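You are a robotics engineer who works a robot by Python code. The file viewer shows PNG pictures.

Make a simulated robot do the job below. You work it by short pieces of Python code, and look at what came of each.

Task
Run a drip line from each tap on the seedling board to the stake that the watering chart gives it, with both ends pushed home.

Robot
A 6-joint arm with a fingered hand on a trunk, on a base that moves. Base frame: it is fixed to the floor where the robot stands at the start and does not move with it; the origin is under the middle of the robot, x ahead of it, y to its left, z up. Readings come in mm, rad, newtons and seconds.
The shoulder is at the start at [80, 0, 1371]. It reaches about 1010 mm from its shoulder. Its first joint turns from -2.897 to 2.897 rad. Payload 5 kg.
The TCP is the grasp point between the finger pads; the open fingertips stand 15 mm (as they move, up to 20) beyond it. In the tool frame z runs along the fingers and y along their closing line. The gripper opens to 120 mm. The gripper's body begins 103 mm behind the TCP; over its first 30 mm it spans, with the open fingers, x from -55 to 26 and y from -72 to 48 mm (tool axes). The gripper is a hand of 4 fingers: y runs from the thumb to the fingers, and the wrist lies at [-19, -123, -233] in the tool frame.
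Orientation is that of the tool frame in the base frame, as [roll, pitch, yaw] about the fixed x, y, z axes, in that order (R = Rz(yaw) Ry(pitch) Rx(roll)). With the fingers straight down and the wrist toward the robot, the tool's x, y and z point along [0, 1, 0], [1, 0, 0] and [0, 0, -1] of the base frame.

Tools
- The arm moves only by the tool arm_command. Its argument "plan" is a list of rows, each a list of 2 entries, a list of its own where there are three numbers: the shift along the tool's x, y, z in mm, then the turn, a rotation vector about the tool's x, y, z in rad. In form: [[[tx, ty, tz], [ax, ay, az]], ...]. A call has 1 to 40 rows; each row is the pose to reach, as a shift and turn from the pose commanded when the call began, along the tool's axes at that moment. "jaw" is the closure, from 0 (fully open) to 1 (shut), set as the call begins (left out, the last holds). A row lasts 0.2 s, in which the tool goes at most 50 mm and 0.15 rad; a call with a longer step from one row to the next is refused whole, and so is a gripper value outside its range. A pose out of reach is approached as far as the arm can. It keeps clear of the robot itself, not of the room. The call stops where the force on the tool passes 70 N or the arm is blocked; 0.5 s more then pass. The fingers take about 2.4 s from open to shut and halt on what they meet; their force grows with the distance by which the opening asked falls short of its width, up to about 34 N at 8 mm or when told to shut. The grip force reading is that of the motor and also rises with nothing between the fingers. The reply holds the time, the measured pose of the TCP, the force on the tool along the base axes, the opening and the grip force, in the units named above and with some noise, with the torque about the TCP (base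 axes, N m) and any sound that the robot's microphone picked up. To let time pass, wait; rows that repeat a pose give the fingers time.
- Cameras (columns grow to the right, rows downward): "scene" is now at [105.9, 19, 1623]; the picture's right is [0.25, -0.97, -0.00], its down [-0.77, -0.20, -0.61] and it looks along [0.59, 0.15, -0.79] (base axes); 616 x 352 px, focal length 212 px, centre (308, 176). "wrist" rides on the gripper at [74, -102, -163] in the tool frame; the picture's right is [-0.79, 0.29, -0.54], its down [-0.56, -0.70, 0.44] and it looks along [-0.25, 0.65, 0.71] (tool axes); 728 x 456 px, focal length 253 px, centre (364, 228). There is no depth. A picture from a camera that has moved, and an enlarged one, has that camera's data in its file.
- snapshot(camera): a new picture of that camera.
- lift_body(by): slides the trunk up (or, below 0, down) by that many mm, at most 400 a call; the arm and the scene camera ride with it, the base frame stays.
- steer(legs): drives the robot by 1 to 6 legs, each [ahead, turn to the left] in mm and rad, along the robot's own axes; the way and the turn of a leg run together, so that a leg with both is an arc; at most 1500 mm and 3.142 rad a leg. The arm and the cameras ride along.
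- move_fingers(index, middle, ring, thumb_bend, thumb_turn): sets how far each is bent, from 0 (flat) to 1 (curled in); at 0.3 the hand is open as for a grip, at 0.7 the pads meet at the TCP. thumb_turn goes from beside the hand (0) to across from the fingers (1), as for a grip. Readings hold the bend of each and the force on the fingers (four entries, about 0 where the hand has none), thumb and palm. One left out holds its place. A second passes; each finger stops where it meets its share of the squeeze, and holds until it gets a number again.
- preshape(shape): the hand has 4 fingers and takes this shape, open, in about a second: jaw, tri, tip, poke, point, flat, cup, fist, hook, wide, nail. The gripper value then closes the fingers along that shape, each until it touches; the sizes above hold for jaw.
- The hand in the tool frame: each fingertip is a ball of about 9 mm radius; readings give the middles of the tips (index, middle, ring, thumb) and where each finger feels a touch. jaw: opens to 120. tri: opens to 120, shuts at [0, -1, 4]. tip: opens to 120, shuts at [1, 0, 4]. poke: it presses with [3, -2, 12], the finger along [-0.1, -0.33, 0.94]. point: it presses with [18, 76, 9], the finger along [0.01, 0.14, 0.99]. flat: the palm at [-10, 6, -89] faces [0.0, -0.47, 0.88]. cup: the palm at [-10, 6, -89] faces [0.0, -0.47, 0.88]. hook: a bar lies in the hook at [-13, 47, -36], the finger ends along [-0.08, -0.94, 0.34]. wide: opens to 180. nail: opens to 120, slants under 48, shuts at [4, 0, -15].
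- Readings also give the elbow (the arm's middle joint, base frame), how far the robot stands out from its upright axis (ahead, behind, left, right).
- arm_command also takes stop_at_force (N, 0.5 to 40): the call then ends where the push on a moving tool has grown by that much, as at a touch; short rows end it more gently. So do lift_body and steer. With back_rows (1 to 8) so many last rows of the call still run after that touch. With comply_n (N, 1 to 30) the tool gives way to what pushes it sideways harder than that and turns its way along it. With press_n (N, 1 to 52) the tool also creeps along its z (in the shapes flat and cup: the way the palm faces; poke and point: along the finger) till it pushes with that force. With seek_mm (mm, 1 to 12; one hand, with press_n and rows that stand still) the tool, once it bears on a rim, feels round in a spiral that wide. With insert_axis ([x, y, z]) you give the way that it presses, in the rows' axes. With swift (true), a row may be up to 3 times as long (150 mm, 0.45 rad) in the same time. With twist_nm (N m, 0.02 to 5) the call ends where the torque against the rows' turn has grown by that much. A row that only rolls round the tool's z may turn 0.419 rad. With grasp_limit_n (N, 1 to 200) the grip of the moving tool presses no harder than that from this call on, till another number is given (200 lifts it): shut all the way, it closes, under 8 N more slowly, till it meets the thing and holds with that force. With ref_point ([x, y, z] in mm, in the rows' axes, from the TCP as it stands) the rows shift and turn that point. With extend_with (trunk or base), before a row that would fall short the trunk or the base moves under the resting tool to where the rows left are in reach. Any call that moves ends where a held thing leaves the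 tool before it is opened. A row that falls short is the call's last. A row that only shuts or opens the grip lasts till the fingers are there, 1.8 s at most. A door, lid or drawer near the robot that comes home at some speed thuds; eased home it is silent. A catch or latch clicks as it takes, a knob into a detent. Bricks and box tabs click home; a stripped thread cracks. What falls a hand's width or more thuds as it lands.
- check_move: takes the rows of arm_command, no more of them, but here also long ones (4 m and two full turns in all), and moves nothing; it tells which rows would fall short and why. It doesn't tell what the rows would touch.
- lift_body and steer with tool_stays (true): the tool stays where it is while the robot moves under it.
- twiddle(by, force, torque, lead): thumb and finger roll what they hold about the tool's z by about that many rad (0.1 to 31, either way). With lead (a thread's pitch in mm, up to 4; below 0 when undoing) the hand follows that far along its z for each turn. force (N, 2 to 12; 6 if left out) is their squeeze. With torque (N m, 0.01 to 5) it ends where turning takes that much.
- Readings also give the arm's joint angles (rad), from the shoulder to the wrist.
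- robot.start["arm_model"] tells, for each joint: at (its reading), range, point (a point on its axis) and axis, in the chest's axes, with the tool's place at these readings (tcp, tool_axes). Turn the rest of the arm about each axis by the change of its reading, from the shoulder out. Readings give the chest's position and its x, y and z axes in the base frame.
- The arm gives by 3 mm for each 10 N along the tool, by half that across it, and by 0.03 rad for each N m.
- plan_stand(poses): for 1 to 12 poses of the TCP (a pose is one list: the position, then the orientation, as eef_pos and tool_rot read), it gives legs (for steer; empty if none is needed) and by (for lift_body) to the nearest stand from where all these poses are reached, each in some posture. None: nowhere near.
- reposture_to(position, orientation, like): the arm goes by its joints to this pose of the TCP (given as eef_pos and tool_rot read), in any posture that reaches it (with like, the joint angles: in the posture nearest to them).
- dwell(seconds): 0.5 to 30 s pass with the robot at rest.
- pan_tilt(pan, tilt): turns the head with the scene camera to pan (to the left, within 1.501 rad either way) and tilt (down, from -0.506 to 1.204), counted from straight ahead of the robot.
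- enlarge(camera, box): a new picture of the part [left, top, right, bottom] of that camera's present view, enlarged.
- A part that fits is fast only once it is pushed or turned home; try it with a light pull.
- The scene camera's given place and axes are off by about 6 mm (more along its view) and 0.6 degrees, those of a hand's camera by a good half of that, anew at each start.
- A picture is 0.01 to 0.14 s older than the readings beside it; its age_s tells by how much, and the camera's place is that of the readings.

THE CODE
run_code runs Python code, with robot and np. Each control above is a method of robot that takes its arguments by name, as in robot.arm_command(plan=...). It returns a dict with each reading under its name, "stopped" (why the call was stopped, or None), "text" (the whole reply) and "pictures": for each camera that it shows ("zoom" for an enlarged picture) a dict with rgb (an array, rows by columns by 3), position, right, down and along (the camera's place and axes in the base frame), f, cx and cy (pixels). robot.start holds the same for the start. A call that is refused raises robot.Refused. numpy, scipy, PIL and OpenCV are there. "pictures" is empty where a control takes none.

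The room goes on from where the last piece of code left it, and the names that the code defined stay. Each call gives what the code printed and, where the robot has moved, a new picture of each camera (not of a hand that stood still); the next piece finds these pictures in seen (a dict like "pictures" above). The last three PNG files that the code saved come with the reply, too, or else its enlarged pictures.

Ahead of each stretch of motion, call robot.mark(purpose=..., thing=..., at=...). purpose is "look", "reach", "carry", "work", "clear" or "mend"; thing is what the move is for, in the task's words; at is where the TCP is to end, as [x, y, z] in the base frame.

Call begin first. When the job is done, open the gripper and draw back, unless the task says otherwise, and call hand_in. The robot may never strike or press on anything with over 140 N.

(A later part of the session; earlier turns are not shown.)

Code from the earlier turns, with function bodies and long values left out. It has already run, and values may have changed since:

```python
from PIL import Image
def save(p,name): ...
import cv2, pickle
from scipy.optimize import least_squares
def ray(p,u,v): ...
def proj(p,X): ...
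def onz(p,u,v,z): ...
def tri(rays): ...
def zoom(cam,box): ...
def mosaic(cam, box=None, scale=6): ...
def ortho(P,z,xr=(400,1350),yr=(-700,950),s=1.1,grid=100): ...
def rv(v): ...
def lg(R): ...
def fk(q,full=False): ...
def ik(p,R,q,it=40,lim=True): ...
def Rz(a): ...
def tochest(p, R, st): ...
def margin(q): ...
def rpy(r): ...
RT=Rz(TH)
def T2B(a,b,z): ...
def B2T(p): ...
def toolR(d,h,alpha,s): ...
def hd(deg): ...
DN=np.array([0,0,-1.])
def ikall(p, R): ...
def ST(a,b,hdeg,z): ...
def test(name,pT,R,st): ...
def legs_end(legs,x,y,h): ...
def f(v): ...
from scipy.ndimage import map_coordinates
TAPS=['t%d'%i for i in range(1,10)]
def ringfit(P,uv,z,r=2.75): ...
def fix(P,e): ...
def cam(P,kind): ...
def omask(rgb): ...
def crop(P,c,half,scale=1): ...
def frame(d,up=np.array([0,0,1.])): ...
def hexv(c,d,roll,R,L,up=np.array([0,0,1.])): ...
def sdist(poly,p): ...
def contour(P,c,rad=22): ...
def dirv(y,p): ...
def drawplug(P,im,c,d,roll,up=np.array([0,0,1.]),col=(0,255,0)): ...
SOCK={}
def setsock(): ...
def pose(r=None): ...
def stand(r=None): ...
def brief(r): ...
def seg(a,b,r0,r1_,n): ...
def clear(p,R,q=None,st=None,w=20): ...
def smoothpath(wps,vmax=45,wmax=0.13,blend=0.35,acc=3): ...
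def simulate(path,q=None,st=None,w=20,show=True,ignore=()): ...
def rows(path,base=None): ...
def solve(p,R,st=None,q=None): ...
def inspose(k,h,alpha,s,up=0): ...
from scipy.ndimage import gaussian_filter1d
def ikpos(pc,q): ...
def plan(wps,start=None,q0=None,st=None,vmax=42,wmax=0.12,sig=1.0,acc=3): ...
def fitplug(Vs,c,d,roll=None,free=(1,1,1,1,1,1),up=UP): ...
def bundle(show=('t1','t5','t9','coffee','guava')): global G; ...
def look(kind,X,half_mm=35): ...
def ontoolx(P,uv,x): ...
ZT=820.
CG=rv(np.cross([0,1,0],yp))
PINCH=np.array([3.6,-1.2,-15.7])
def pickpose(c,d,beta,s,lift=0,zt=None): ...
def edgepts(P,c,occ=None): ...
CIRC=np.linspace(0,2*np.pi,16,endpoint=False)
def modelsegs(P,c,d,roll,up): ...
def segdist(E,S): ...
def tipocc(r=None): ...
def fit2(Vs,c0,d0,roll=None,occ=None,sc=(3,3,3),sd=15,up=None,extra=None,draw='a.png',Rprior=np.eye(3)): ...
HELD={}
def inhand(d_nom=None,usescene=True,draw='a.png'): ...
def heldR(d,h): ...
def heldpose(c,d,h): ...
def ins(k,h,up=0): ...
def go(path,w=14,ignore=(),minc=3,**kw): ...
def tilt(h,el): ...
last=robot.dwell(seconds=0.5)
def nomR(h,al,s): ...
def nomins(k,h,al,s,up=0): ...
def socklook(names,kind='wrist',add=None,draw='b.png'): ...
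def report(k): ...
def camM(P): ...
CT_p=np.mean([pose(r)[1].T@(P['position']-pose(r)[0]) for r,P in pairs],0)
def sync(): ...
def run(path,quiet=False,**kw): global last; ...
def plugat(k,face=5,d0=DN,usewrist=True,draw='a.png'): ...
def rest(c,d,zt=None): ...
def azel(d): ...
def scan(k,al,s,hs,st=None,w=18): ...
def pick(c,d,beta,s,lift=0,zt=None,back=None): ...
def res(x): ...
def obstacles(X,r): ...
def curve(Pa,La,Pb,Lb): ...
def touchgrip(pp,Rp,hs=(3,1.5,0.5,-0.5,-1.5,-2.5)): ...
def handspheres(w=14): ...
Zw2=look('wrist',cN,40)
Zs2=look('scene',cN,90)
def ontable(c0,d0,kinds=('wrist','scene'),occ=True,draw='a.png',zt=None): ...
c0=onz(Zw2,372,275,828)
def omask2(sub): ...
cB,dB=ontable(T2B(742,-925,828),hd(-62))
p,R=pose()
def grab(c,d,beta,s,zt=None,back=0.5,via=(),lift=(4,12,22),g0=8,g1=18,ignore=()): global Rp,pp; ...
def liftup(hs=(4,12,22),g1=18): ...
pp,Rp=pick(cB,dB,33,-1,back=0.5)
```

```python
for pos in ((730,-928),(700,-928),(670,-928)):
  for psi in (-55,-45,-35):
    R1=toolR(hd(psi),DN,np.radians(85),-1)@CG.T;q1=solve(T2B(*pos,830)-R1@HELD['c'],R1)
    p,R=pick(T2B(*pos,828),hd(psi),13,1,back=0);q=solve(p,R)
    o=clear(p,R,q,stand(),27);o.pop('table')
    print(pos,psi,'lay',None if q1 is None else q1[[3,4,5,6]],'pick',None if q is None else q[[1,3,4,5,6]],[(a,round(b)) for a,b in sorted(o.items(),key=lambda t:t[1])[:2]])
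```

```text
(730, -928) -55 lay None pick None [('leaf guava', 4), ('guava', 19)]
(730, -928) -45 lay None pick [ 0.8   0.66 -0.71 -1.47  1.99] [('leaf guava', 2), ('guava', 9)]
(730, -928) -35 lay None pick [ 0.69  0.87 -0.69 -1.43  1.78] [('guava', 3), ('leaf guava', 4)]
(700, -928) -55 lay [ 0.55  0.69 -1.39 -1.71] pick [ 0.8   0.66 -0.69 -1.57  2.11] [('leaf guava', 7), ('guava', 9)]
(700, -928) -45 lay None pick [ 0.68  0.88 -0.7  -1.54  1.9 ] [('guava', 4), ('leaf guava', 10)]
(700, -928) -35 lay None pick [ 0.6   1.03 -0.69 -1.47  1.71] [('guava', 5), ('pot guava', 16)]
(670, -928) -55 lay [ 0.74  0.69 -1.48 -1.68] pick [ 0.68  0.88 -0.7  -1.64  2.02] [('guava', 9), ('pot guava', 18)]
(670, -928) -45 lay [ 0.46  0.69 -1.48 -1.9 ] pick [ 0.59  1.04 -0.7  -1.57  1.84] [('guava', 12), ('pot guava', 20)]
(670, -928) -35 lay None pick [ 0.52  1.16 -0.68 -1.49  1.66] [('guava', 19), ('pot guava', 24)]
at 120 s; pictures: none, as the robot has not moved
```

```python
HELD.update(c=np.array([3,-2,-5.]),d=np.array([-1.,0.05,-0.1]));HELD['d']/=np.linalg.norm(HELD['d'])
psi=-45;cN=T2B(678,-928,ZT+11.5)
h=DN*np.cos(np.radians(8))+hd(psi-90)*np.sin(np.radians(8))
R1=toolR(hd(psi),h,np.radians(76),-1)@CG.T;p1=cN-R1@HELD['c']
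robot.mark(purpose='mend',thing='second end of the drip line from tap 9',at=list(p1))
p0,Rq=pose()
path=plan([((p0+p1)/2+[0,0,14],Rq@rv(0.5*lg(Rq.T@R1))),(p1,R1)],vmax=25,sig=0.7)
go(path,ignore=('table',),minc=3,quiet=True)
p0,Rq=pose();run([(p0,Rq)],jaw=0.77,quiet=True)
pp,Rp=pick(cN,hd(-50),13,1,55,back=0)
path=plan([(p0+[0,0,60],Rq),(T2B(675,-920,940),None),(pp+[0,0,35],Rp,'j'),(pp,Rp)],wmax=0.14)
print([B2T(p+R@CT_p).round() for p,R in path[::4]])
go(path,w=27)
Zw2=look('wrist',cN,50);Zs2=look('scene',cN,120);save(Zw2,'a.png');save(Zs2,'b.png')
```

```text
rows 7 ikerr 0.0 margin 0.50 dq 0.11 min|j6| 1.10 wd 706 qend [ 0.96  0.72  0.91  0.58 -1.51 -1.83] [('pot guava', (39, 1)), ('t9', (44, 0)), ('board', (44, 6)), ('leaf guava', (49, 0))]
[array([ 544., -906.,  993.]), array([ 595., -888., 1081.]), array([ 657., -863., 1106.]), array([ 721., -866., 1116.]), array([ 784., -894., 1109.]), array([ 816., -918., 1079.]), array([ 829., -930., 1053.]), array([ 797., -904., 1067.])]
rows 31 ikerr 0.0 margin 0.16 dq 0.22 min|j6| 1.55 wd 746 qend [ 0.59  0.66  1.09 -0.71 -1.72  1.84] [('table', (23, 0)), ('pot guava', (46, 0)), ('guava', (47, 30)), ('board', (50, 0))]
NOT RUN would fall short: row 27, 28, 29, 30, 31 (row 27: the arm is stretched; short by 3.0 mm and 2.374 rad; another posture of the arm reaches the last pose; with extend_with the robot looks for a place from which the rows are in reach)
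Traceback (most recent call last):
  File "code72", line 14, in <module>
    go(path,w=27)
    ~~^^^^^^^^^^^
  File "code33", line 6, in go
    print('NOT RUN',txt.split('\n')[0]);raise RuntimeError('path')
                                        ^^^^^^^^^^^^^^^^^^^^^^^^^^
RuntimeError: path
at 124 s; pictures: scene, wrist
```

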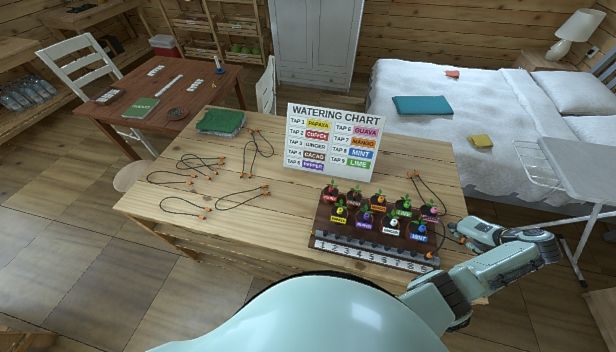

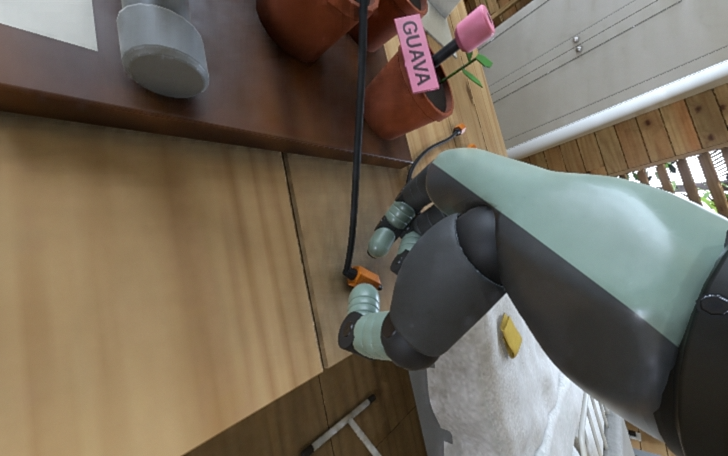

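```python
cB,dB=ontable(T2B(678,-928,828),hd(-45),draw='c.png')
pp,Rp=pick(cB,dB,13,1,50,back=0)
p0,Rq=pose()
path=plan([(p0+[0,0,55],Rq),(T2B(630,-885,945),None),(T2B(640,-890,945),None),(pp+[0,0,25],Rp,'j'),(pp,Rp)],wmax=0.14)
go(path,w=27)
Zw2=look('wrist',cN,50);Zs2=look('scene',cN,120);save(Zw2,'a.png');save(Zs2,'b.png')
```

```text
plug [ 679.85 -927.96  828.32] (np.float64(-32.3), np.float64(-2.3)) cost 0.177 [-0.21  0.45]
rows 25 ikerr 0.0 margin 0.37 dq 0.17 min|j6| 1.55 wd 697 qend [ 0.61  0.54  1.28 -0.67 -1.57  1.54] [('table', (22, 0)), ('pot guava', (45, 0)), ('board', (50, 0)), ('guava', (50, 24))]
t 129.3 T [ 681.72 -930.02  864.77] F [0.6, 0.6, 0.4] Tq [0.02, -0.01, 0.02] w 27.3 gf 0.1 ff [0.0, 0.1, 0.0, 0.0, 0.0, 0.0] tips [4.4, 23.3, -14.1] [3.0, -24.2, -16.1] q [0.616, 0.541, 0.0, 1.274, -0.663, -1.571, 1.543] stop: None
   > joints allow a turn about the tool's z of: [1.047, -3.491]
   miss [ 2.76 -0.72 -1.36] [ 0.06 -0.09 -0.25]
at 129 s; pictures: scene, wrist, c.png, a.png, b.png
```

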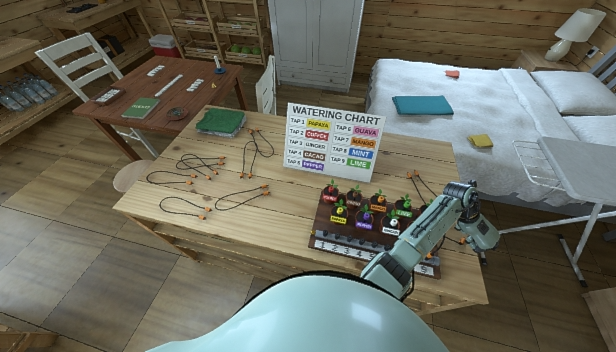

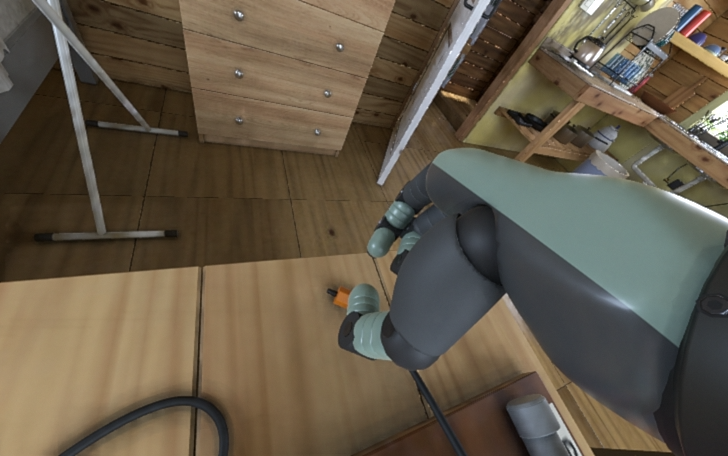

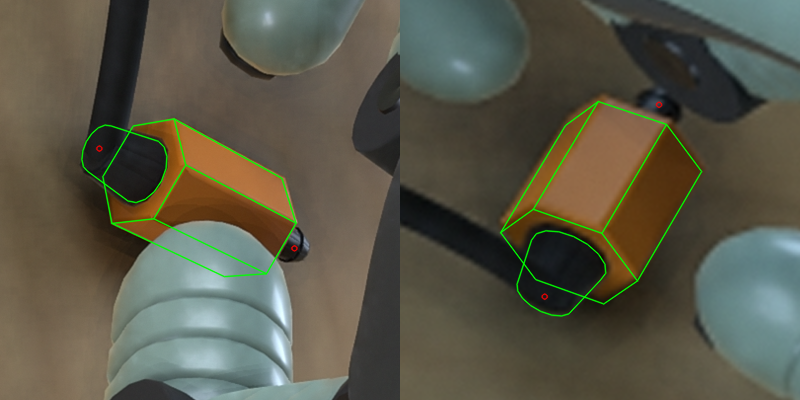

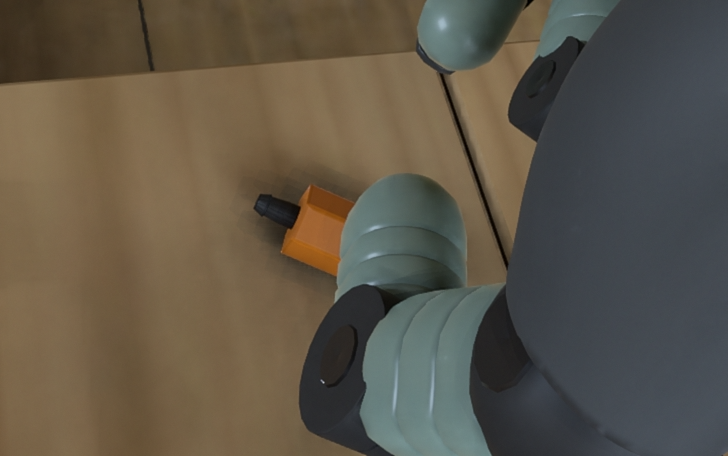

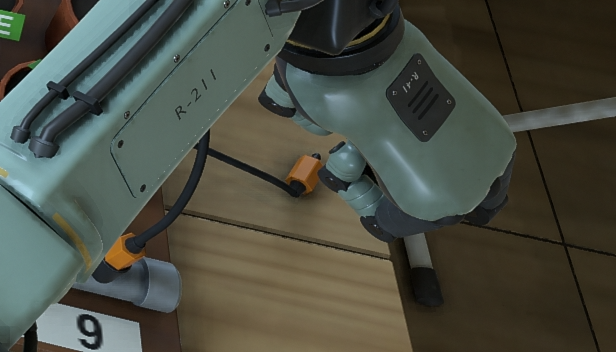

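```python
cB,dB=ontable(cB,dB,draw='c.png')
pp,Rp=pick(cB,dB,13,1,back=1.5)
robot.mark(purpose='reach',thing='second end of the drip line from tap 9',at=list(pp))
if grab(cB,dB,13,1,back=1.5,via=[(pp+[0,0,20],Rp)],g0=8):
    robot.mark(purpose='carry',thing='second end of the drip line to the lime stake',at=list(nomins('lime',-35,77,1)[0]))
    liftup(g1=16);inhand(Rp.T@dB)
```

```text
plug [ 681.67 -928.    827.35] (np.float64(-33.0), np.float64(-0.3)) cost 0.160 [-1.3 -0.5]
rows 5 ikerr 0.0 margin 0.45 dq 0.04 min|j6| 1.47 wd 670 qend [ 0.61  0.53  1.15 -0.67 -1.47  1.64] [('guava', (16, 4)), ('pot guava', (22, 4)), ('leaf guava', (33, 4)), ('leaf mint', (34, 4))]
down: pinch [ 680.78 -926.8   830.62] off [ 0.4   0.34 -1.58] F [-0.4, 0.6, 2.2] Tq [0.09, -0.01, -0.02] [0.1, 0.1, 0.0, 0.0, 2.6, 0.0] ['mean force: [0.0, 0.0, 1.06]', 'touch: [-, -, -, [-2.8, -25.6, -7.7]]']
gap 29.4 [3.8, 0.0, 0.0, 0.0, 4.4, 0.1] ['touch: [[4.2, 5.2, -12.9], -, -, [2.0, -12.3, -12.0]]']
t 134.4 T [ 680.38 -930.62  833.84] F [0.1, 0.1, -0.2] Tq [0.02, 0.02, 0.03] w 6.0 gf 6.6 ff [6.7, 0.0, 0.0, 0.0, 6.7, 0.0] tips [5.1, 10.1, -14.7] [2.9, -15.4, -17.5] q [0.614, 0.529, 0.0, 1.201, -0.668, -1.506, 1.6] stop: None
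   > touch: [[1.1, 3.3, -8.9], -, -, [3.3, -10.1, -10.5]]
   > joints allow a turn about the tool's z of: [0.873, -3.316]
   miss [ 1.4  -1.73 -1.84] [ 0.02 -0.01  0.06]
held c [ 4.44 -2.26 -9.32] rel. tips [0.44 0.39 6.78] alpha 80.7 yaw -0.9 roll 66 cost 0.110 off [-0.16  0.14] tip [24.17 -2.57 -6.09]
at 134 s; pictures: scene, wrist, c.png, a.png
```

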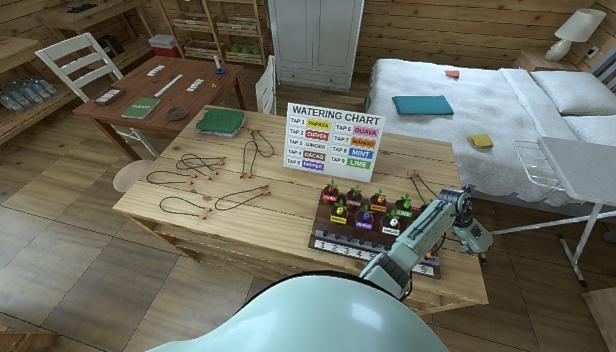

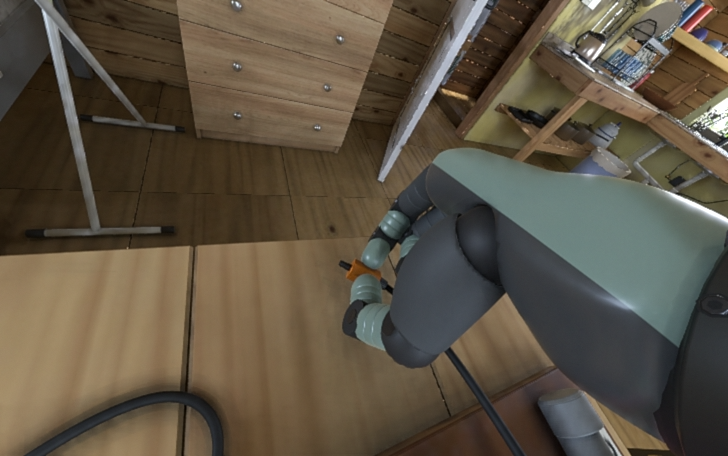

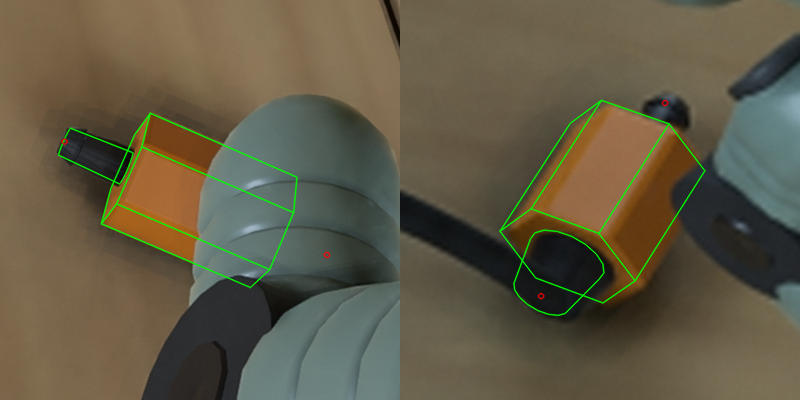

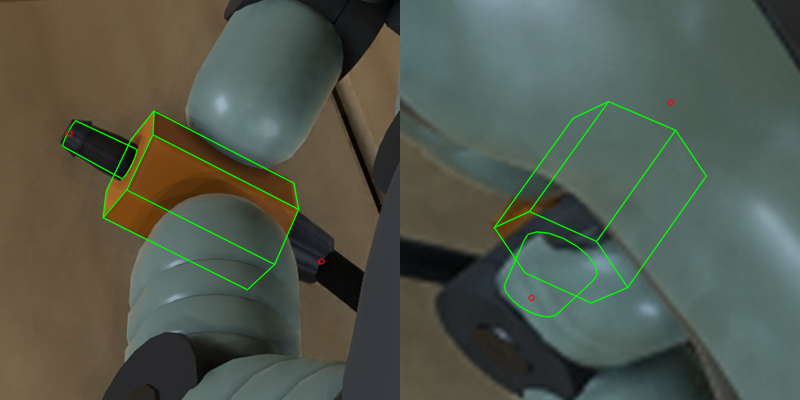

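```python
H=-36
print([(a,round(b)) for a,b in sorted(clear(*ins('lime',H,0),w=12).items(),key=lambda t:t[1])[:5]])
p0,Rq=pose()
path=plan([(p0+[0,0,60],Rq),(T2B(690,-880,1040),None),(T2B(715,-790,1100),None),(T2B(722,-710,1090),None),ins('lime',H,70)+('j',),ins('lime',H,22)],wmax=0.14)
print([(B2T(p+R@CT_p).round(),azel(R@HELD['d'])) for p,R in path[::5]])
go(path,w=12)
inhand();report('lime');socklook(['lime'],draw='b.png')
```

```text
[('lime', 4), ('ginger', 5), ('mango', 8), ('leaf ginger', 11), ('leaf mint', 12)]
[(array([ 768., -863., 1021.]), (np.float64(-33.6), np.float64(3.9))), (array([ 719., -798., 1127.]), (np.float64(-1.3), np.float64(5.2))), (array([ 654., -728., 1158.]), (np.float64(34.1), np.float64(-4.4))), (array([ 592., -673., 1140.]), (np.float64(61.3), np.float64(-26.4))), (array([ 545., -651., 1096.]), (np.float64(80.5), np.float64(-55.3))), (array([ 532., -666.,  977.]), (np.float64(95.2), np.float64(-87.3)))]
rows 28 ikerr 0.0 margin 0.30 dq 0.27 min|j6| 0.84 wd 656 qend [ 0.68 -0.1   2.    1.07 -0.84 -2.44] [('lime', (26, 27)), ('mango', (27, 27)), ('ginger', (27, 27)), ('table', (32, 0))]
t 140.6 T [ 731.09 -694.39  982.32] F [0.1, 0.0, -0.4] Tq [0.0, 0.01, -0.01] w 3.8 gf 7.4 ff [9.1, 0.1, 0.0, 0.1, 8.9, 0.0] tips [5.9, 9.8, -13.7] [2.3, -16.6, -16.0] q [0.693, -0.101, 0.0, 2.012, 1.066, -0.852, -2.435] stop: None
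   > touch: [[2.6, 2.8, -8.7], -, -, [3.6, -10.2, -9.0]]
   > joints allow a turn about the tool's z of: [0.873, -1.745]
   miss [-1.9  -2.52  1.2 ] [0.43 0.44 0.03]
held c [ 1.81 -2.44 -7.26] rel. tips [-2.29  0.96  7.59] alpha 92.9 yaw -5.3 roll 71 cost 0.255 off [0. 0.] tip [21.7  -4.28 -8.26]
   tip-socket [-4.45 -2.72 17.05] face [-2.47 -3.36 25.8 ] lean deg [-12.59   4.09]
lime seen-model [ 0.06  0.95 -0.09] r 1.60
at 141 s; pictures: scene, wrist, a.png, b.png
```

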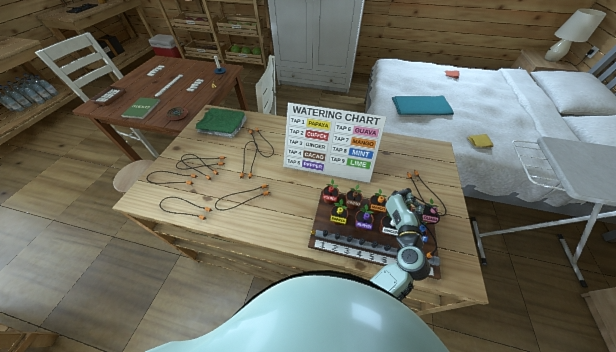

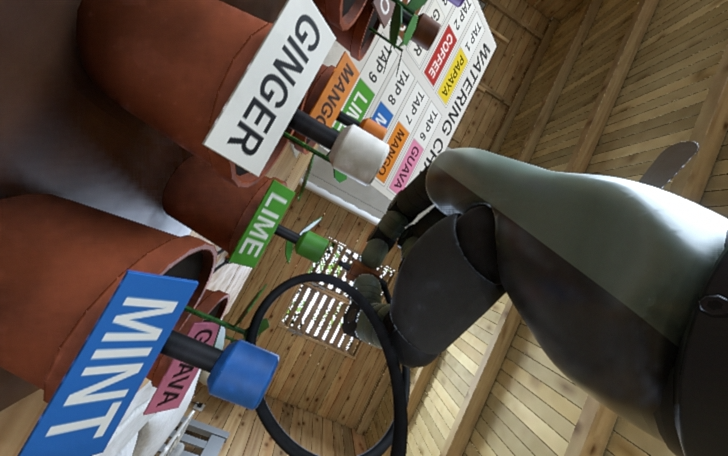

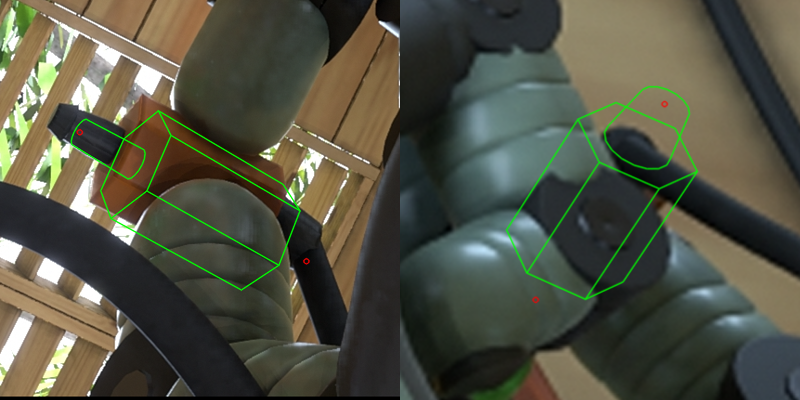

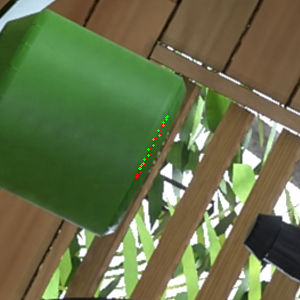

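```python
def big(P,c,half=26,size=800,g=0.6):
    s=P['f']/((c-P['position'])@P['along']);Q=crop(P,proj(P,c),half*s,size/(2*half*s));im=Q['rgb'].copy();Q['show']=cv2.resize((255*(im/255.)**g).astype(np.uint8),(size,size));return Q
p,R=pose();c0=p+R@np.array([4.4,-2.3,-9.]);Zw=look('wrist',c0,30);Qw=big(Zw,c0);Zs=look('scene',c0,40);Qs=big(Zs,c0)
im=Qw['show'].copy();Image.fromarray(np.hstack([im,Qs['show']])).save('a.png')
```

```text
at 141 s; pictures: a.png
```

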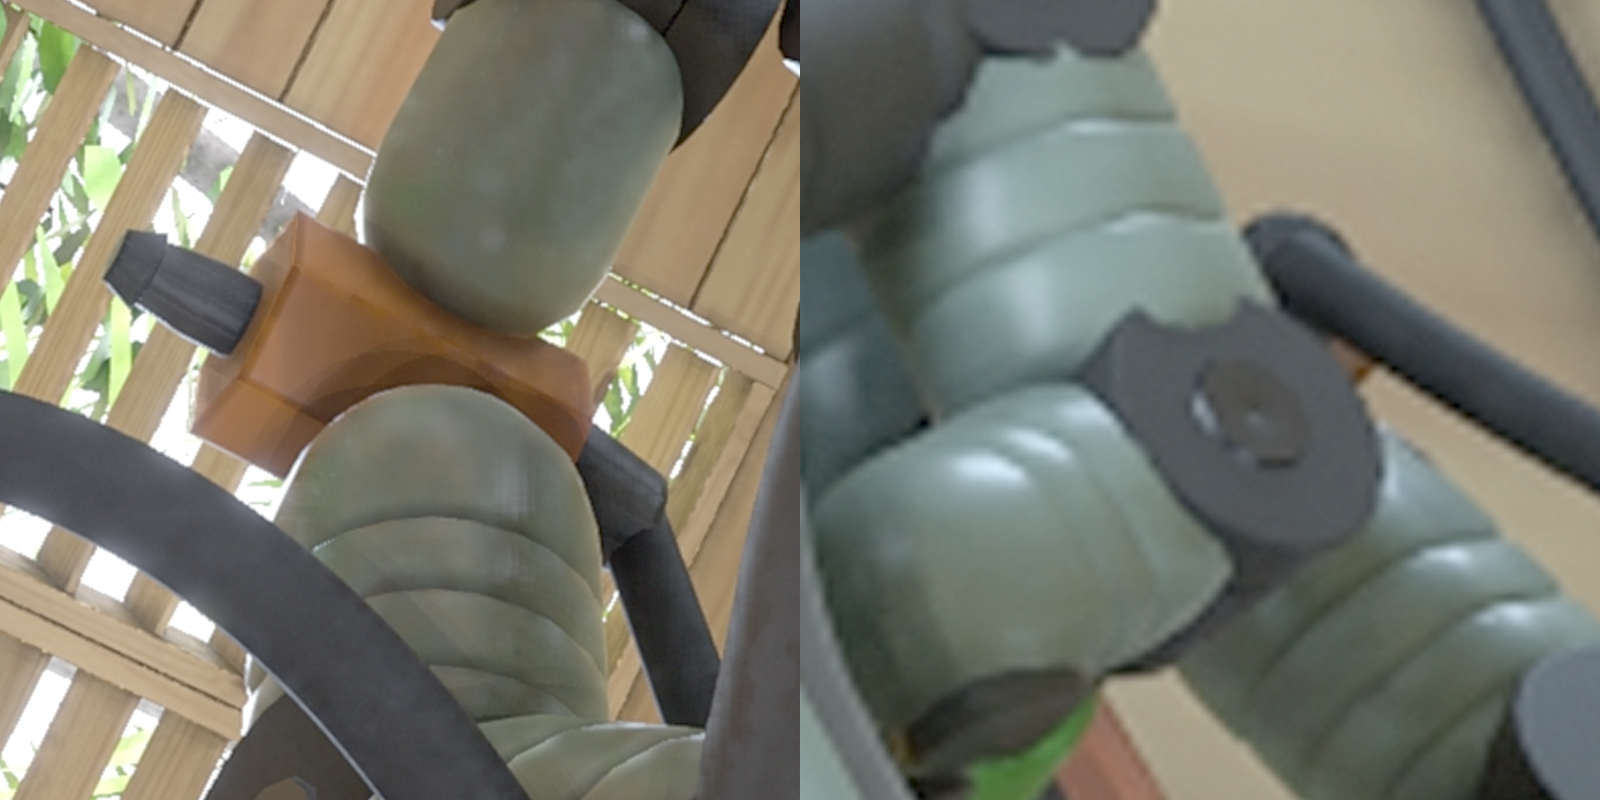

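```python
def manual(ax,verts=(),Qv=None,c0=None,d0=None,prior=None):
    """ax: [(picture, place along the axis, pixel, sigma)], verts: pixels of corners in Qv"""
    up=frame(d0)[1];_,u,v=frame(d0,up)
    def un(x): d=d0+x[3]*u+x[4]*v;return c0+x[:3],d/np.linalg.norm(d)
    def res(x):
        c,d=un(x);out=[(proj(P,c+t*d)-uv)/sg for P,t,uv,sg in ax]
        if len(verts):
            U=proj(Qv,hexv(c,d,x[5],7.85,22,up));out+=[(U[np.argmin(np.linalg.norm(U-q,axis=1))]-q)/4 for q in np.array(verts,float)]
        out.append(prior(c,d) if prior else x[:3]/10);return np.concatenate(out)
    s=min((least_squares(res,np.r_[0,0,0,0,0,r0]) for r0 in (0,.26,.52,.78)),key=lambda s:s.cost);print('resid',s.fun.round(1));return (*un(s.x),s.x[5])
def sethand(c,d):
    p,R=pose();HELD.update(c=R.T@(c-p),d=R.T@d,roll=None);dt=HELD['d'];print('held',HELD['c'],'alpha %.1f yaw %.1f'%(np.degrees(np.arctan2(dt[0],dt[2])),np.degrees(np.arcsin(dt[1]))))
ymid=(last['fingertips'][0][1]+last['fingertips'][3][1])/2
c,d,ro=manual([(Qw,20,(117,257),2),(Qw,11,(238,315),4),(Qw,-19,(640,522),4),(Qs,-19,(498,248),10)],[(302,213),(297,272),(243,378),(193,432),(199,372),(252,265),(588,362)],Qw,c0,R@np.array([0.99,0,0.12]),prior=lambda c,d:np.array([((R.T@(c-p))[1]-ymid-0.5)/0.7]))
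sethand(c,d);report('lime')
```

```text
resid [ 1.6  0.3  1.5  1.3  0.5 -0.1  2.   0.4 -1.1 -0.8 -0.5 -1.5 -1.   1.  -0.9  0.2 -0.7 -0.2 -0.8 -0.4 -0.1 -0.7  0.4]
held [ 5.28 -2.64 -9.47] alpha 82.3 yaw -1.9
   tip-socket [-3.12 -2.41 13.48] face [-2.79 -2.51 22.47] lean deg [-2.16  0.64]
at 141 s; pictures: none, as the robot has not moved
```

```python
def headoff(k,kind='wrist',dz=9):
    X=SOCK[k]-[0,0,dz];P=look(kind,X,18);v=X-P['position'];v[2]=0;v/=np.linalg.norm(v);n=np.array([-v[1],v[0],0]);t=np.arange(-15,15,0.05)
    E=[]
    for z in np.linspace(-4,4,9):
        u=proj(P,X+[0,0,z]+t[:,None]*n)-.5
        if (u<0).any() or (u[:,0]>P['rgb'].shape[1]-1).any() or (u[:,1]>P['rgb'].shape[0]-1).any(): continue
        I=np.stack([map_coordinates(P['rgb'][...,i].astype(float),[u[:,1],u[:,0]],order=1) for i in range(3)],1)
        E.append(np.linalg.norm(gaussian_filter1d(np.sqrt(I),3,axis=0,order=1),axis=1))
    if not E: return None
    g=np.median(E,0);best=max(((np.sqrt(np.interp(o-r_,t,g)*np.interp(o+r_,t,g)),o,r_) for o in np.arange(-3.5,3.5,0.05) for r_ in np.arange(8.7 if k in TAPS else 9.6,9.5 if k in TAPS else 10.9,0.05)))
    print('  head',k,'offset %.2f radius %.2f q %.3f'%(best[1],best[2],best[0]),'dir',azel(n)[0]);return n,best[1],best[0]
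robot.mark(purpose='work',thing='second end of the drip line into the lime stake',at=list(ins('lime',H,0)[0]))
path=plan([ins('lime',H,12)],vmax=12,wmax=0.07)
go(path,w=12,ignore=('lime',),minc=1);report('lime')
for k in ('lime','ginger','mint','mango'): headoff(k)
p,R=pose();Zw=look('wrist',SOCK['lime']+[0,0,5],30);Qw=big(Zw,SOCK['lime']+[0,0,5],22,600);im=Qw['show'].copy()
drawplug(Qw,im,p+R@HELD['c'],R@HELD['d'],ro,frame(R@np.array([0.99,0,0.12]))[1])
for rr in (3.2,10):
    for u in proj(Qw,SOCK['lime']+rr*np.stack([np.cos(CIRC),np.sin(CIRC),0*CIRC],1)): cv2.circle(im,(int(u[0]),int(u[1])),2,(255,0,0),-1)
Image.fromarray(im).save('a.png')
```

```text
rows 3 ikerr 0.0 margin 0.47 dq 0.05 min|j6| 0.80 wd 483 qend [ 0.69 -0.11  1.96  1.15 -0.8  -2.54] [('ginger', (15, 2)), ('mango', (18, 2)), ('leaf ginger', (21, 2)), ('leaf mint', (23, 2))]
t 141.5 T [ 732.15 -688.63  973.27] F [0.1, -0.3, 0.0] Tq [-0.03, 0.0, 0.0] w 3.9 gf 7.4 ff [9.1, 0.0, 0.0, 0.1, 8.9, 0.0] tips [5.9, 9.8, -13.7] [2.3, -16.6, -16.0] q [0.681, -0.117, 0.0, 1.967, 1.152, -0.792, -2.545] stop: None
   > touch: [[3.1, 2.6, -9.1], -, -, [3.0, -10.0, -8.6]]
   > joints allow a turn about the tool's z of: [0.698, -1.92]
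   miss [-1.15  3.12  1.  ] [-0.08 -0.21  0.12]
   tip-socket [-1.09  3.04  3.96] face [-1.12  3.07 12.96] lean deg [ 0.16 -0.15]
  head lime offset 0.65 radius 9.60 q 0.551 dir 84.6
  head ginger offset 1.25 radius 9.60 q 0.845 dir 106.9
  head mint offset 0.20 radius 9.65 q 1.236 dir 56.6
  head mango offset 0.25 radius 10.05 q 0.141 dir 112.9
at 142 s; pictures: scene, wrist, a.png
```

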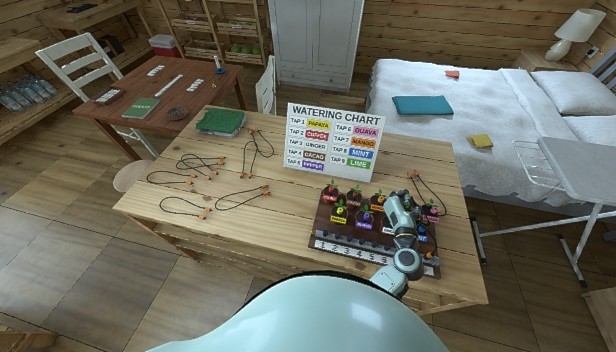

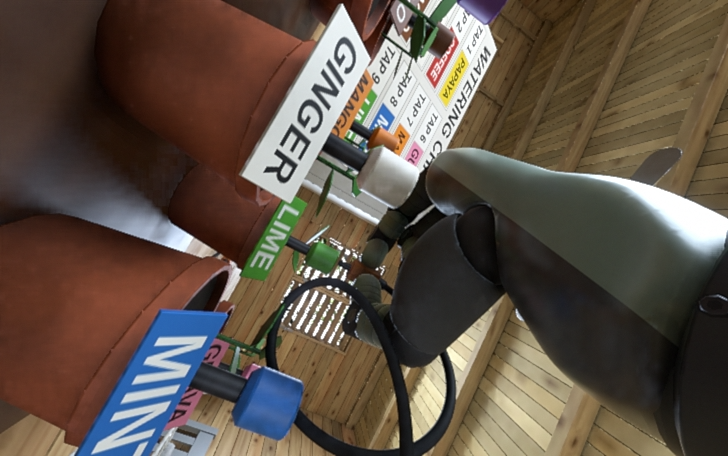

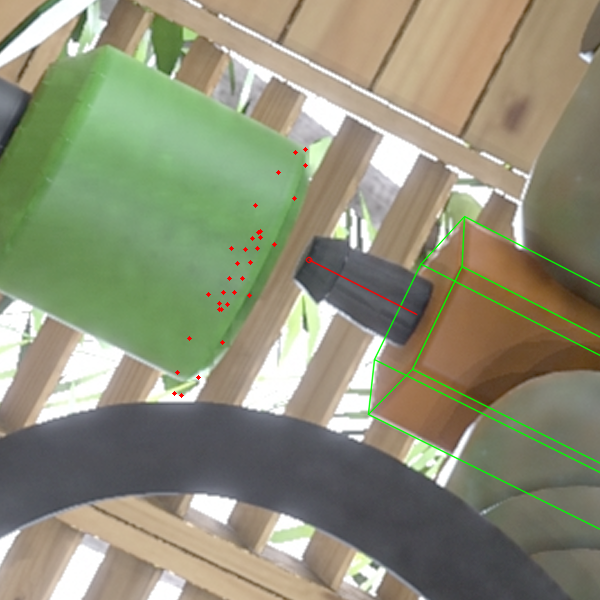

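```python
BOFF=RT@np.array([-1.05,0.8,0])
def tiperr(k): p,R=pose();return p+R@(HELD['c']+20*HELD['d'])-SOCK[k]-BOFF
def trim(k,up,tol=0.6,n=3,gain=0.8):
    for i in range(n):
        e=tiperr(k);print('   tip error',B2T(e))
        if np.hypot(e[0],e[1])<tol: return True
        p0,Rq=pose();s=-gain*e;s[2]=np.clip(up-e[2],-2,2);run([(p0+s,Rq)]*2,quiet=True)
    e=tiperr(k);print('   tip error',B2T(e));return np.hypot(e[0],e[1])<tol*1.5
if trim('lime',2.5):
    p0,Rq=pose();h0=tiperr('lime')[2]
    run([(p0-[0,0,h],Rq) for h in np.linspace(0,h0+5.5,7)[1:]]+[(p0-[0,0,h0+5.5],Rq)]*2,stop_at_force=6,jaw=1.0,grasp_limit_n=13);print(B2T(tiperr('lime')))
def show(k,dz=8,name='a.png'):
    p,R=pose();X=SOCK[k]+[0,0,dz];Zw=look('wrist',X,32);Qw=big(Zw,X,26,600);im=Qw['show'].copy()
    c,d=p+R@HELD['c'],R@HELD['d']
    for t in (20,11,-11,-19): u=proj(Qw,c+t*d);cv2.circle(im,(int(u[0]),int(u[1])),4,(0,255,0),1)
    u=proj(Qw,SOCK[k]+BOFF);cv2.circle(im,(int(u[0]),int(u[1])),3,(255,0,0),-1)
    Image.fromarray(im).save(name);return Qw
Qw=show('lime')
```

```text
tip error [-0.04  2.24  3.96]
   tip error [ 0.68 -1.21  1.27]
   tip error [0.02 2.75 4.07]
   tip error [ 0.16 -1.45  0.57]
at 143 s; pictures: scene, wrist, a.png
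```

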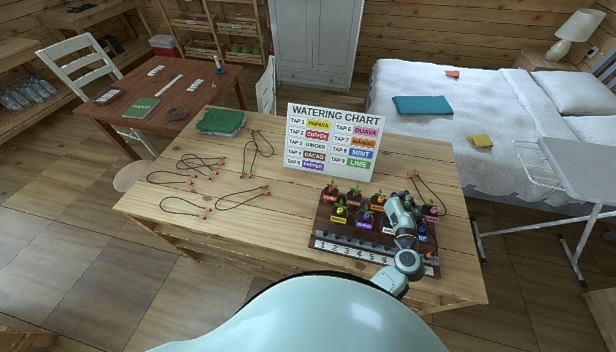

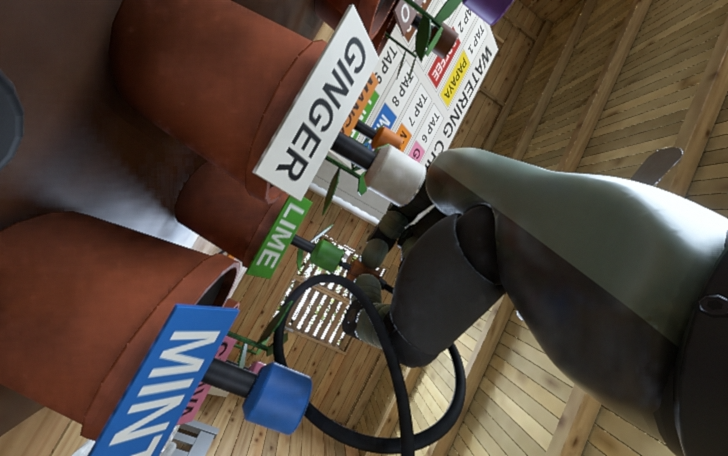

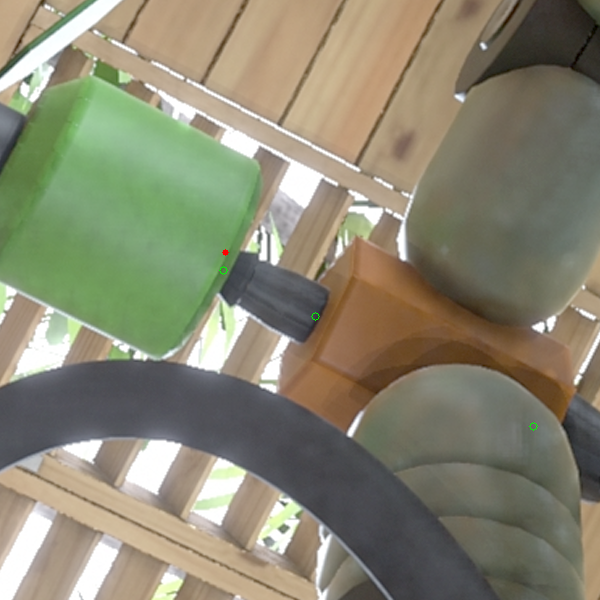

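```python
def headoff(k,kind='wrist',dz=9,quiet=False):
    X=SOCK[k]-[0,0,dz];P=look(kind,X,18);v=X-P['position'];dist=np.linalg.norm(v);v[2]=0;v/=np.linalg.norm(v);n=np.array([-v[1],v[0],0]);t=np.arange(-15,15,0.05)
    E=[]
    for z in np.linspace(-4,4,9):
        u=proj(P,X+[0,0,z]+t[:,None]*n)-.5
        if (u<0).any() or (u[:,0]>P['rgb'].shape[1]-1).any() or (u[:,1]>P['rgb'].shape[0]-1).any(): continue
        I=np.stack([map_coordinates(P['rgb'][...,i].astype(float),[u[:,1],u[:,0]],order=1) for i in range(3)],1)
        E.append(np.linalg.norm(gaussian_filter1d(np.sqrt(I),3,axis=0,order=1),axis=1))
    if not E: return None
    g=np.median(E,0);best=max(((np.sqrt(np.interp(o-r_,t,g)*np.interp(o+r_,t,g)),o,r_) for o in np.arange(-3.5,3.5,0.05) for r_ in np.arange(8.4 if k in TAPS else 9.1,9.5 if k in TAPS else 10.0,0.05)))
    if not quiet: print('  head',k,'offset %.2f radius %.2f q %.2f'%(best[1],best[2],best[0]),'dir',azel(n)[0])
    return n,best[1],best[0]
def boardoff(names,qmin=0.2):
    global BOFF
    M=[m for m in (headoff(k) for k in names) if m is not None and m[2]>qmin]
    A=np.vstack([[m[0][:2]/0.15 for m in M],np.eye(2)/1.0]);b=np.r_[[m[1]/0.15 for m in M],0,0]
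    x=np.linalg.lstsq(A,b,rcond=None)[0];BOFF=np.r_[x,0];print('  board offset',B2T(BOFF),'resid',((A@x-b)*0.15)[:-2])
boardoff(['lime','ginger','mint']);e=tiperr('lime');print(B2T(e))
if np.hypot(*e[:2])<1.5:
    p0,Rq=pose();h0=e[2];s=-e*0.7;s[2]=0
    run([(p0+s-[0,0,h],Rq) for h in np.linspace(0,h0+6,7)[1:]]+[(p0+s-[0,0,h0+6],Rq)]*2,stop_at_force=6,jaw=1.0,grasp_limit_n=13);print(B2T(tiperr('lime')))
Qw=show('lime')
```

```text
head lime offset 0.10 radius 9.90 q 0.92 dir 85.8
  head ginger offset -0.45 radius 9.55 q 0.62 dir 109.1
  head mint offset -0.60 radius 9.55 q 1.11 dir 58.3
  board offset [-0.24 -0.3   0.  ] resid [-0.41  0.25  0.22]
[-0.65 -0.35  0.57]
t 145.1 T [ 732.22 -691.97  966.14] F [-1.2, 1.3, 3.0] Tq [0.03, 0.08, -0.04] w 3.2 gf 12.9 ff [14.3, 0.1, 0.0, 0.0, 13.8, 0.0] tips [4.5, 9.6, -13.8] [1.9, -16.6, -15.5] q [0.689, -0.115, 0.0, 1.948, 1.173, -0.791, -2.569] stop: None
   > mean force: [-0.86, 1.32, 2.78]
   > touch: [[1.2, 3.7, -8.1], -, -, [0.2, -9.0, -8.8]]
   > joints allow a turn about the tool's z of: [0.698, -1.92]
   miss [-0.62  0.09  2.85] [ 0.06  0.08 -0.06]
[-0.83  0.03 -3.14]
at 145 s; pictures: scene, wrist, a.png
```

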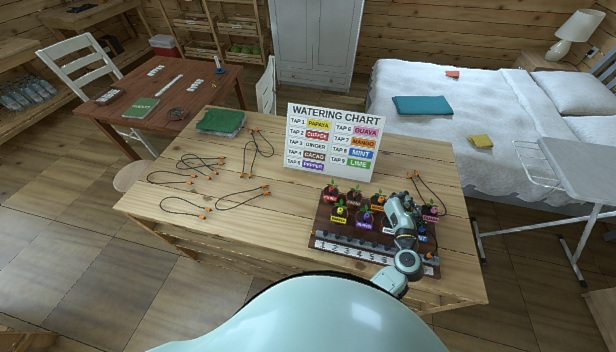

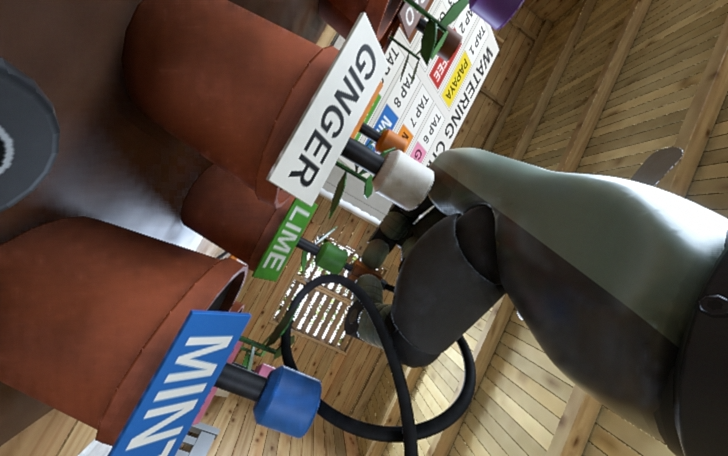

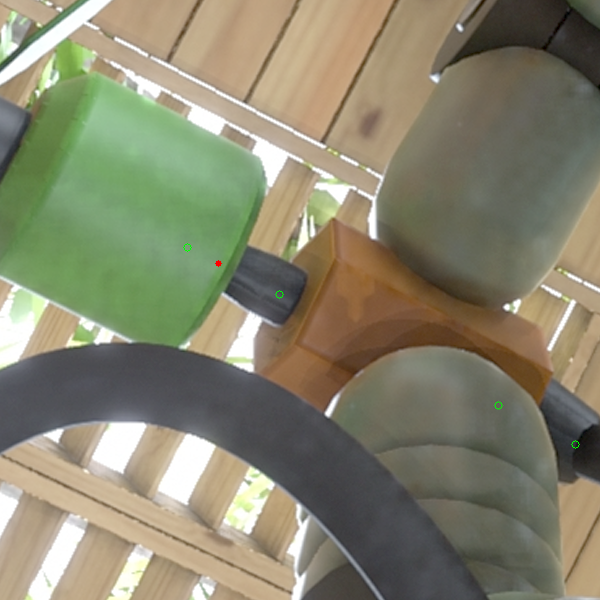

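```python
p0,Rq=pose()
run([(p0-[0,0,h],Rq) for h in (1.5,3,4.5,6,7.5,9,10,11,12,12,12)],stop_at_force=13,jaw=1.0,grasp_limit_n=17);print(B2T(tiperr('lime')))
Qw=show('lime')
```

```text
t 147.5 T [ 732.47 -691.4   959.3 ] F [-0.2, 3.1, 14.2] Tq [0.07, 0.1, -0.05] w 1.4 gf 16.9 ff [20.0, 0.1, 0.1, 0.0, 18.0, 0.0] tips [7.6, 9.8, -13.6] [-0.4, -14.0, -17.1] q [0.688, -0.119, 0.0, 1.925, 1.203, -0.777, -2.609] stop: None
   > mean force: [-0.61, 3.44, 13.88]
   > touch: [[5.0, 5.0, -9.1], -, -, [2.0, -8.0, -8.8]]
   > joints allow a turn about the tool's z of: [0.698, -1.92]
   miss [0.24 0.57 5.16] [ 0.03 -0.34 -0.16]
[ -0.44   0.59 -10.04]
at 148 s; pictures: scene, wrist, a.png
```

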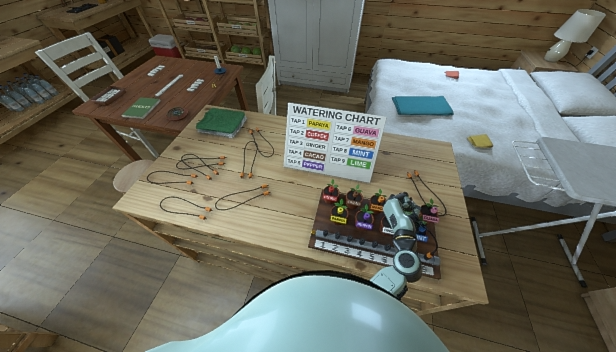

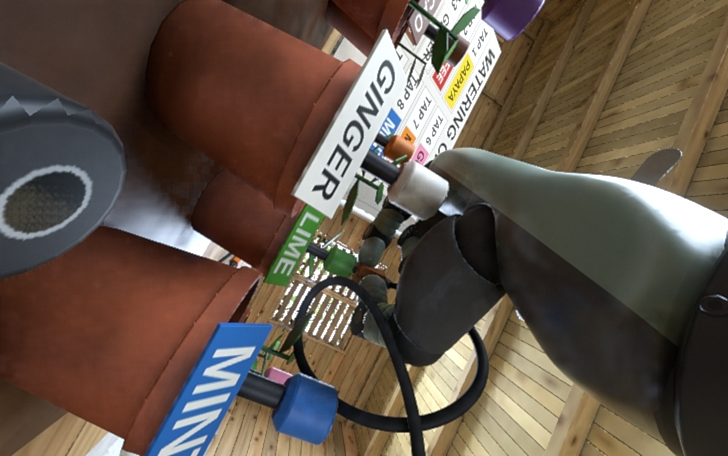

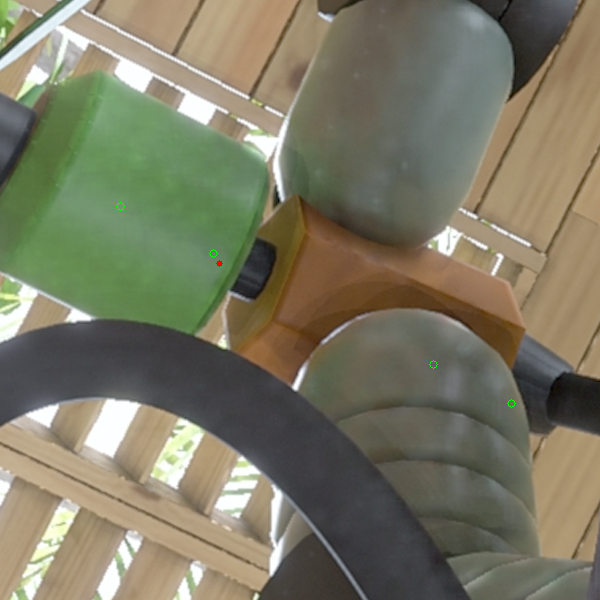

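```python
p0,Rq=pose()
run([(p0+[0,0,4],Rq),(p0+[0,0,8],Rq)],jaw=0.80)
def tipsmid(): p,R=pose();return p+R@(np.array(last['fingertips'][0])+last['fingertips'][3])/2
boardoff(['lime','ginger','mint'])
print('tips-socket',B2T(tipsmid()-SOCK['lime']-BOFF))
Qw=show('lime')
```

```text
t 148.4 T [ 733.32 -692.19  960.2 ] F [0.4, 0.9, -0.9] Tq [-0.01, 0.02, -0.01] w 26.6 gf 0.0 ff [0.0, 0.0, 0.0, 0.0, 0.0, 0.0] tips [4.1, 22.5, -15.5] [3.4, -24.5, -16.4] q [0.688, -0.117, 0.0, 1.932, 1.187, -0.784, -2.592] stop: None
   > joints allow a turn about the tool's z of: [0.698, -1.92]
   miss [ 0.85 -0.79 -7.1 ] [-0.05  0.2   0.13]
  head lime offset 0.85 radius 9.10 q 0.34 dir 85.7
  head ginger offset 0.60 radius 9.55 q 1.85 dir 109.0
  head mint offset 0.45 radius 9.55 q 1.26 dir 57.8
  board offset [-0.1   0.69  0.  ] resid [-0.17  0.09  0.08]
tips-socket [-3.99  3.76 13.32]
at 148 s; pictures: scene, wrist, a.png
```

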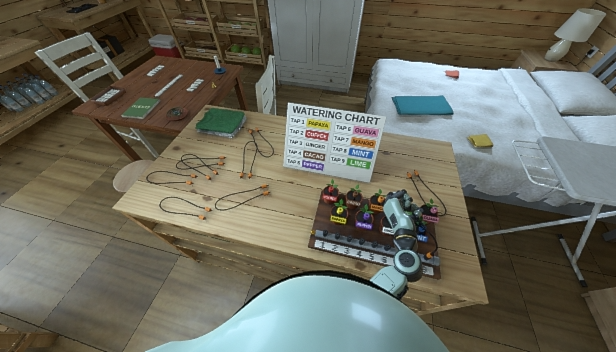

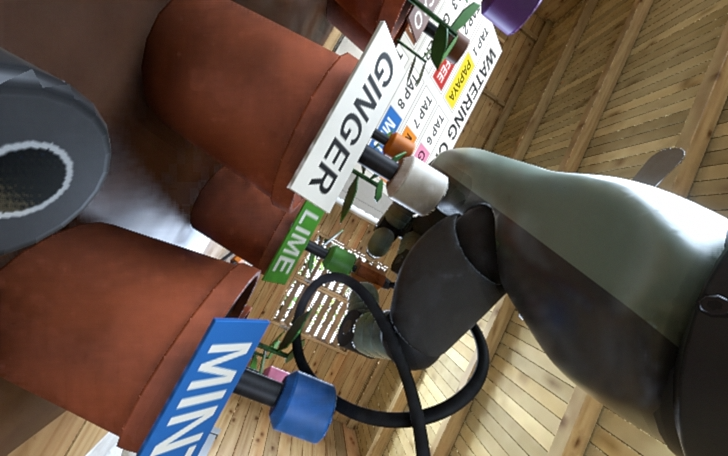

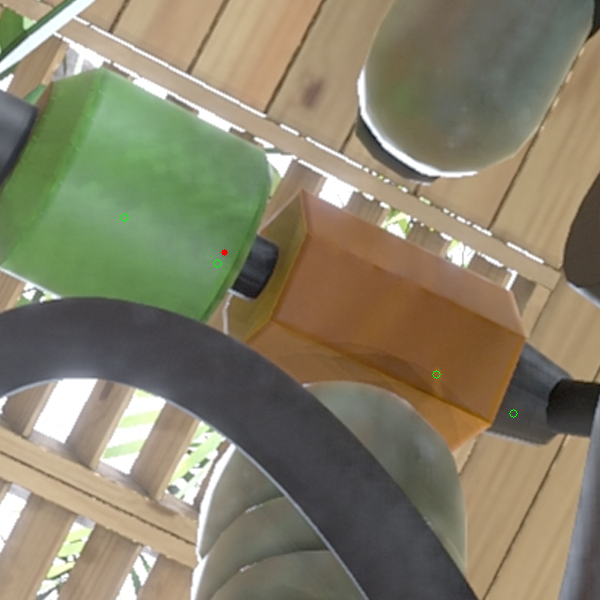

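```python
GP=np.array([4.0,-1.8,-15.5])
def regrip(k,face,h,s,al=72,above=4.5,g=16):
    R=toolR(DN,hd(h),np.radians(al),s)@CG.T;p=SOCK[k]+BOFF+[0,0,face+11+above]-hd(h)*0.7-R@GP
    go(plan([(p,R)],vmax=10,wmax=0.07),w=24,ignore=(k,),minc=1,quiet=True)
    p0,Rq=pose();print('   miss',B2T(p0-p))
    run([(p0,Rq)]*3,jaw=1.0,grasp_limit_n=g)
def push(k,depth,stop=15,step=1.5):
    p0,Rq=pose();n=int(np.ceil(depth/step))
    run([(p0-[0,0,h],Rq) for h in list(np.linspace(0,depth,n+1)[1:])+[depth]*2],stop_at_force=stop)
    return 'snap' in last['text']
regrip('lime',3.7,H,1)
snap=push('lime',12.5)
Qw=show('lime')
```

```text
rows 5 ikerr 0.0 margin 0.44 dq 0.11 min|j6| 0.81 wd 491 qend [ 0.71 -0.04  1.98  0.99 -0.97 -2.27] [('ginger', (5, 0)), ('mango', (10, 0)), ('leaf ginger', (11, 0)), ('leaf mint', (11, 0))]
   miss [-1.12 -1.45 -0.46]
t 151.6 T [ 735.14 -694.58  964.57] F [-3.0, 0.9, 0.2] Tq [-0.02, 0.03, -0.04] w 7.7 gf 4.8 ff [5.0, 0.0, 0.0, 0.0, 5.1, 0.1] tips [4.5, 11.3, -15.1] [2.7, -17.6, -16.2] q [0.702, -0.051, 0.0, 1.993, 0.977, -0.963, -2.265] stop: None
   > mean force: [-0.82, 0.61, 0.38]
   > touch: [[3.7, 5.4, -12.2], -, -, [1.8, -10.4, -12.2]]
   > joints allow a turn about the tool's z of: [1.047, -1.745]
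   miss [-0.93  1.17  1.52] [ 0.07 -0.13  0.14]
t 154.0 T [ 734.63 -693.74  954.65] F [-4.4, -0.1, 5.8] Tq [-0.04, 0.08, -0.03] w 8.1 gf 5.0 ff [4.7, 0.1, 0.0, 0.1, 7.4, 0.0] tips [4.5, 11.3, -15.1] [1.0, -16.9, -16.4] q [0.698, -0.059, 0.0, 1.97, 0.995, -0.944, -2.297] stop: None
   > mean force: [-4.32, -0.02, 5.89]
   > touch: [[2.9, 4.3, -10.8], -, -, [0.5, -10.1, -13.4]]
   > joints allow a turn about the tool's z of: [1.047, -1.745]
   miss [-0.51  0.84  2.57] [ 0.01 -0.13 -0.09]
at 154 s; pictures: scene, wrist, a.png
```

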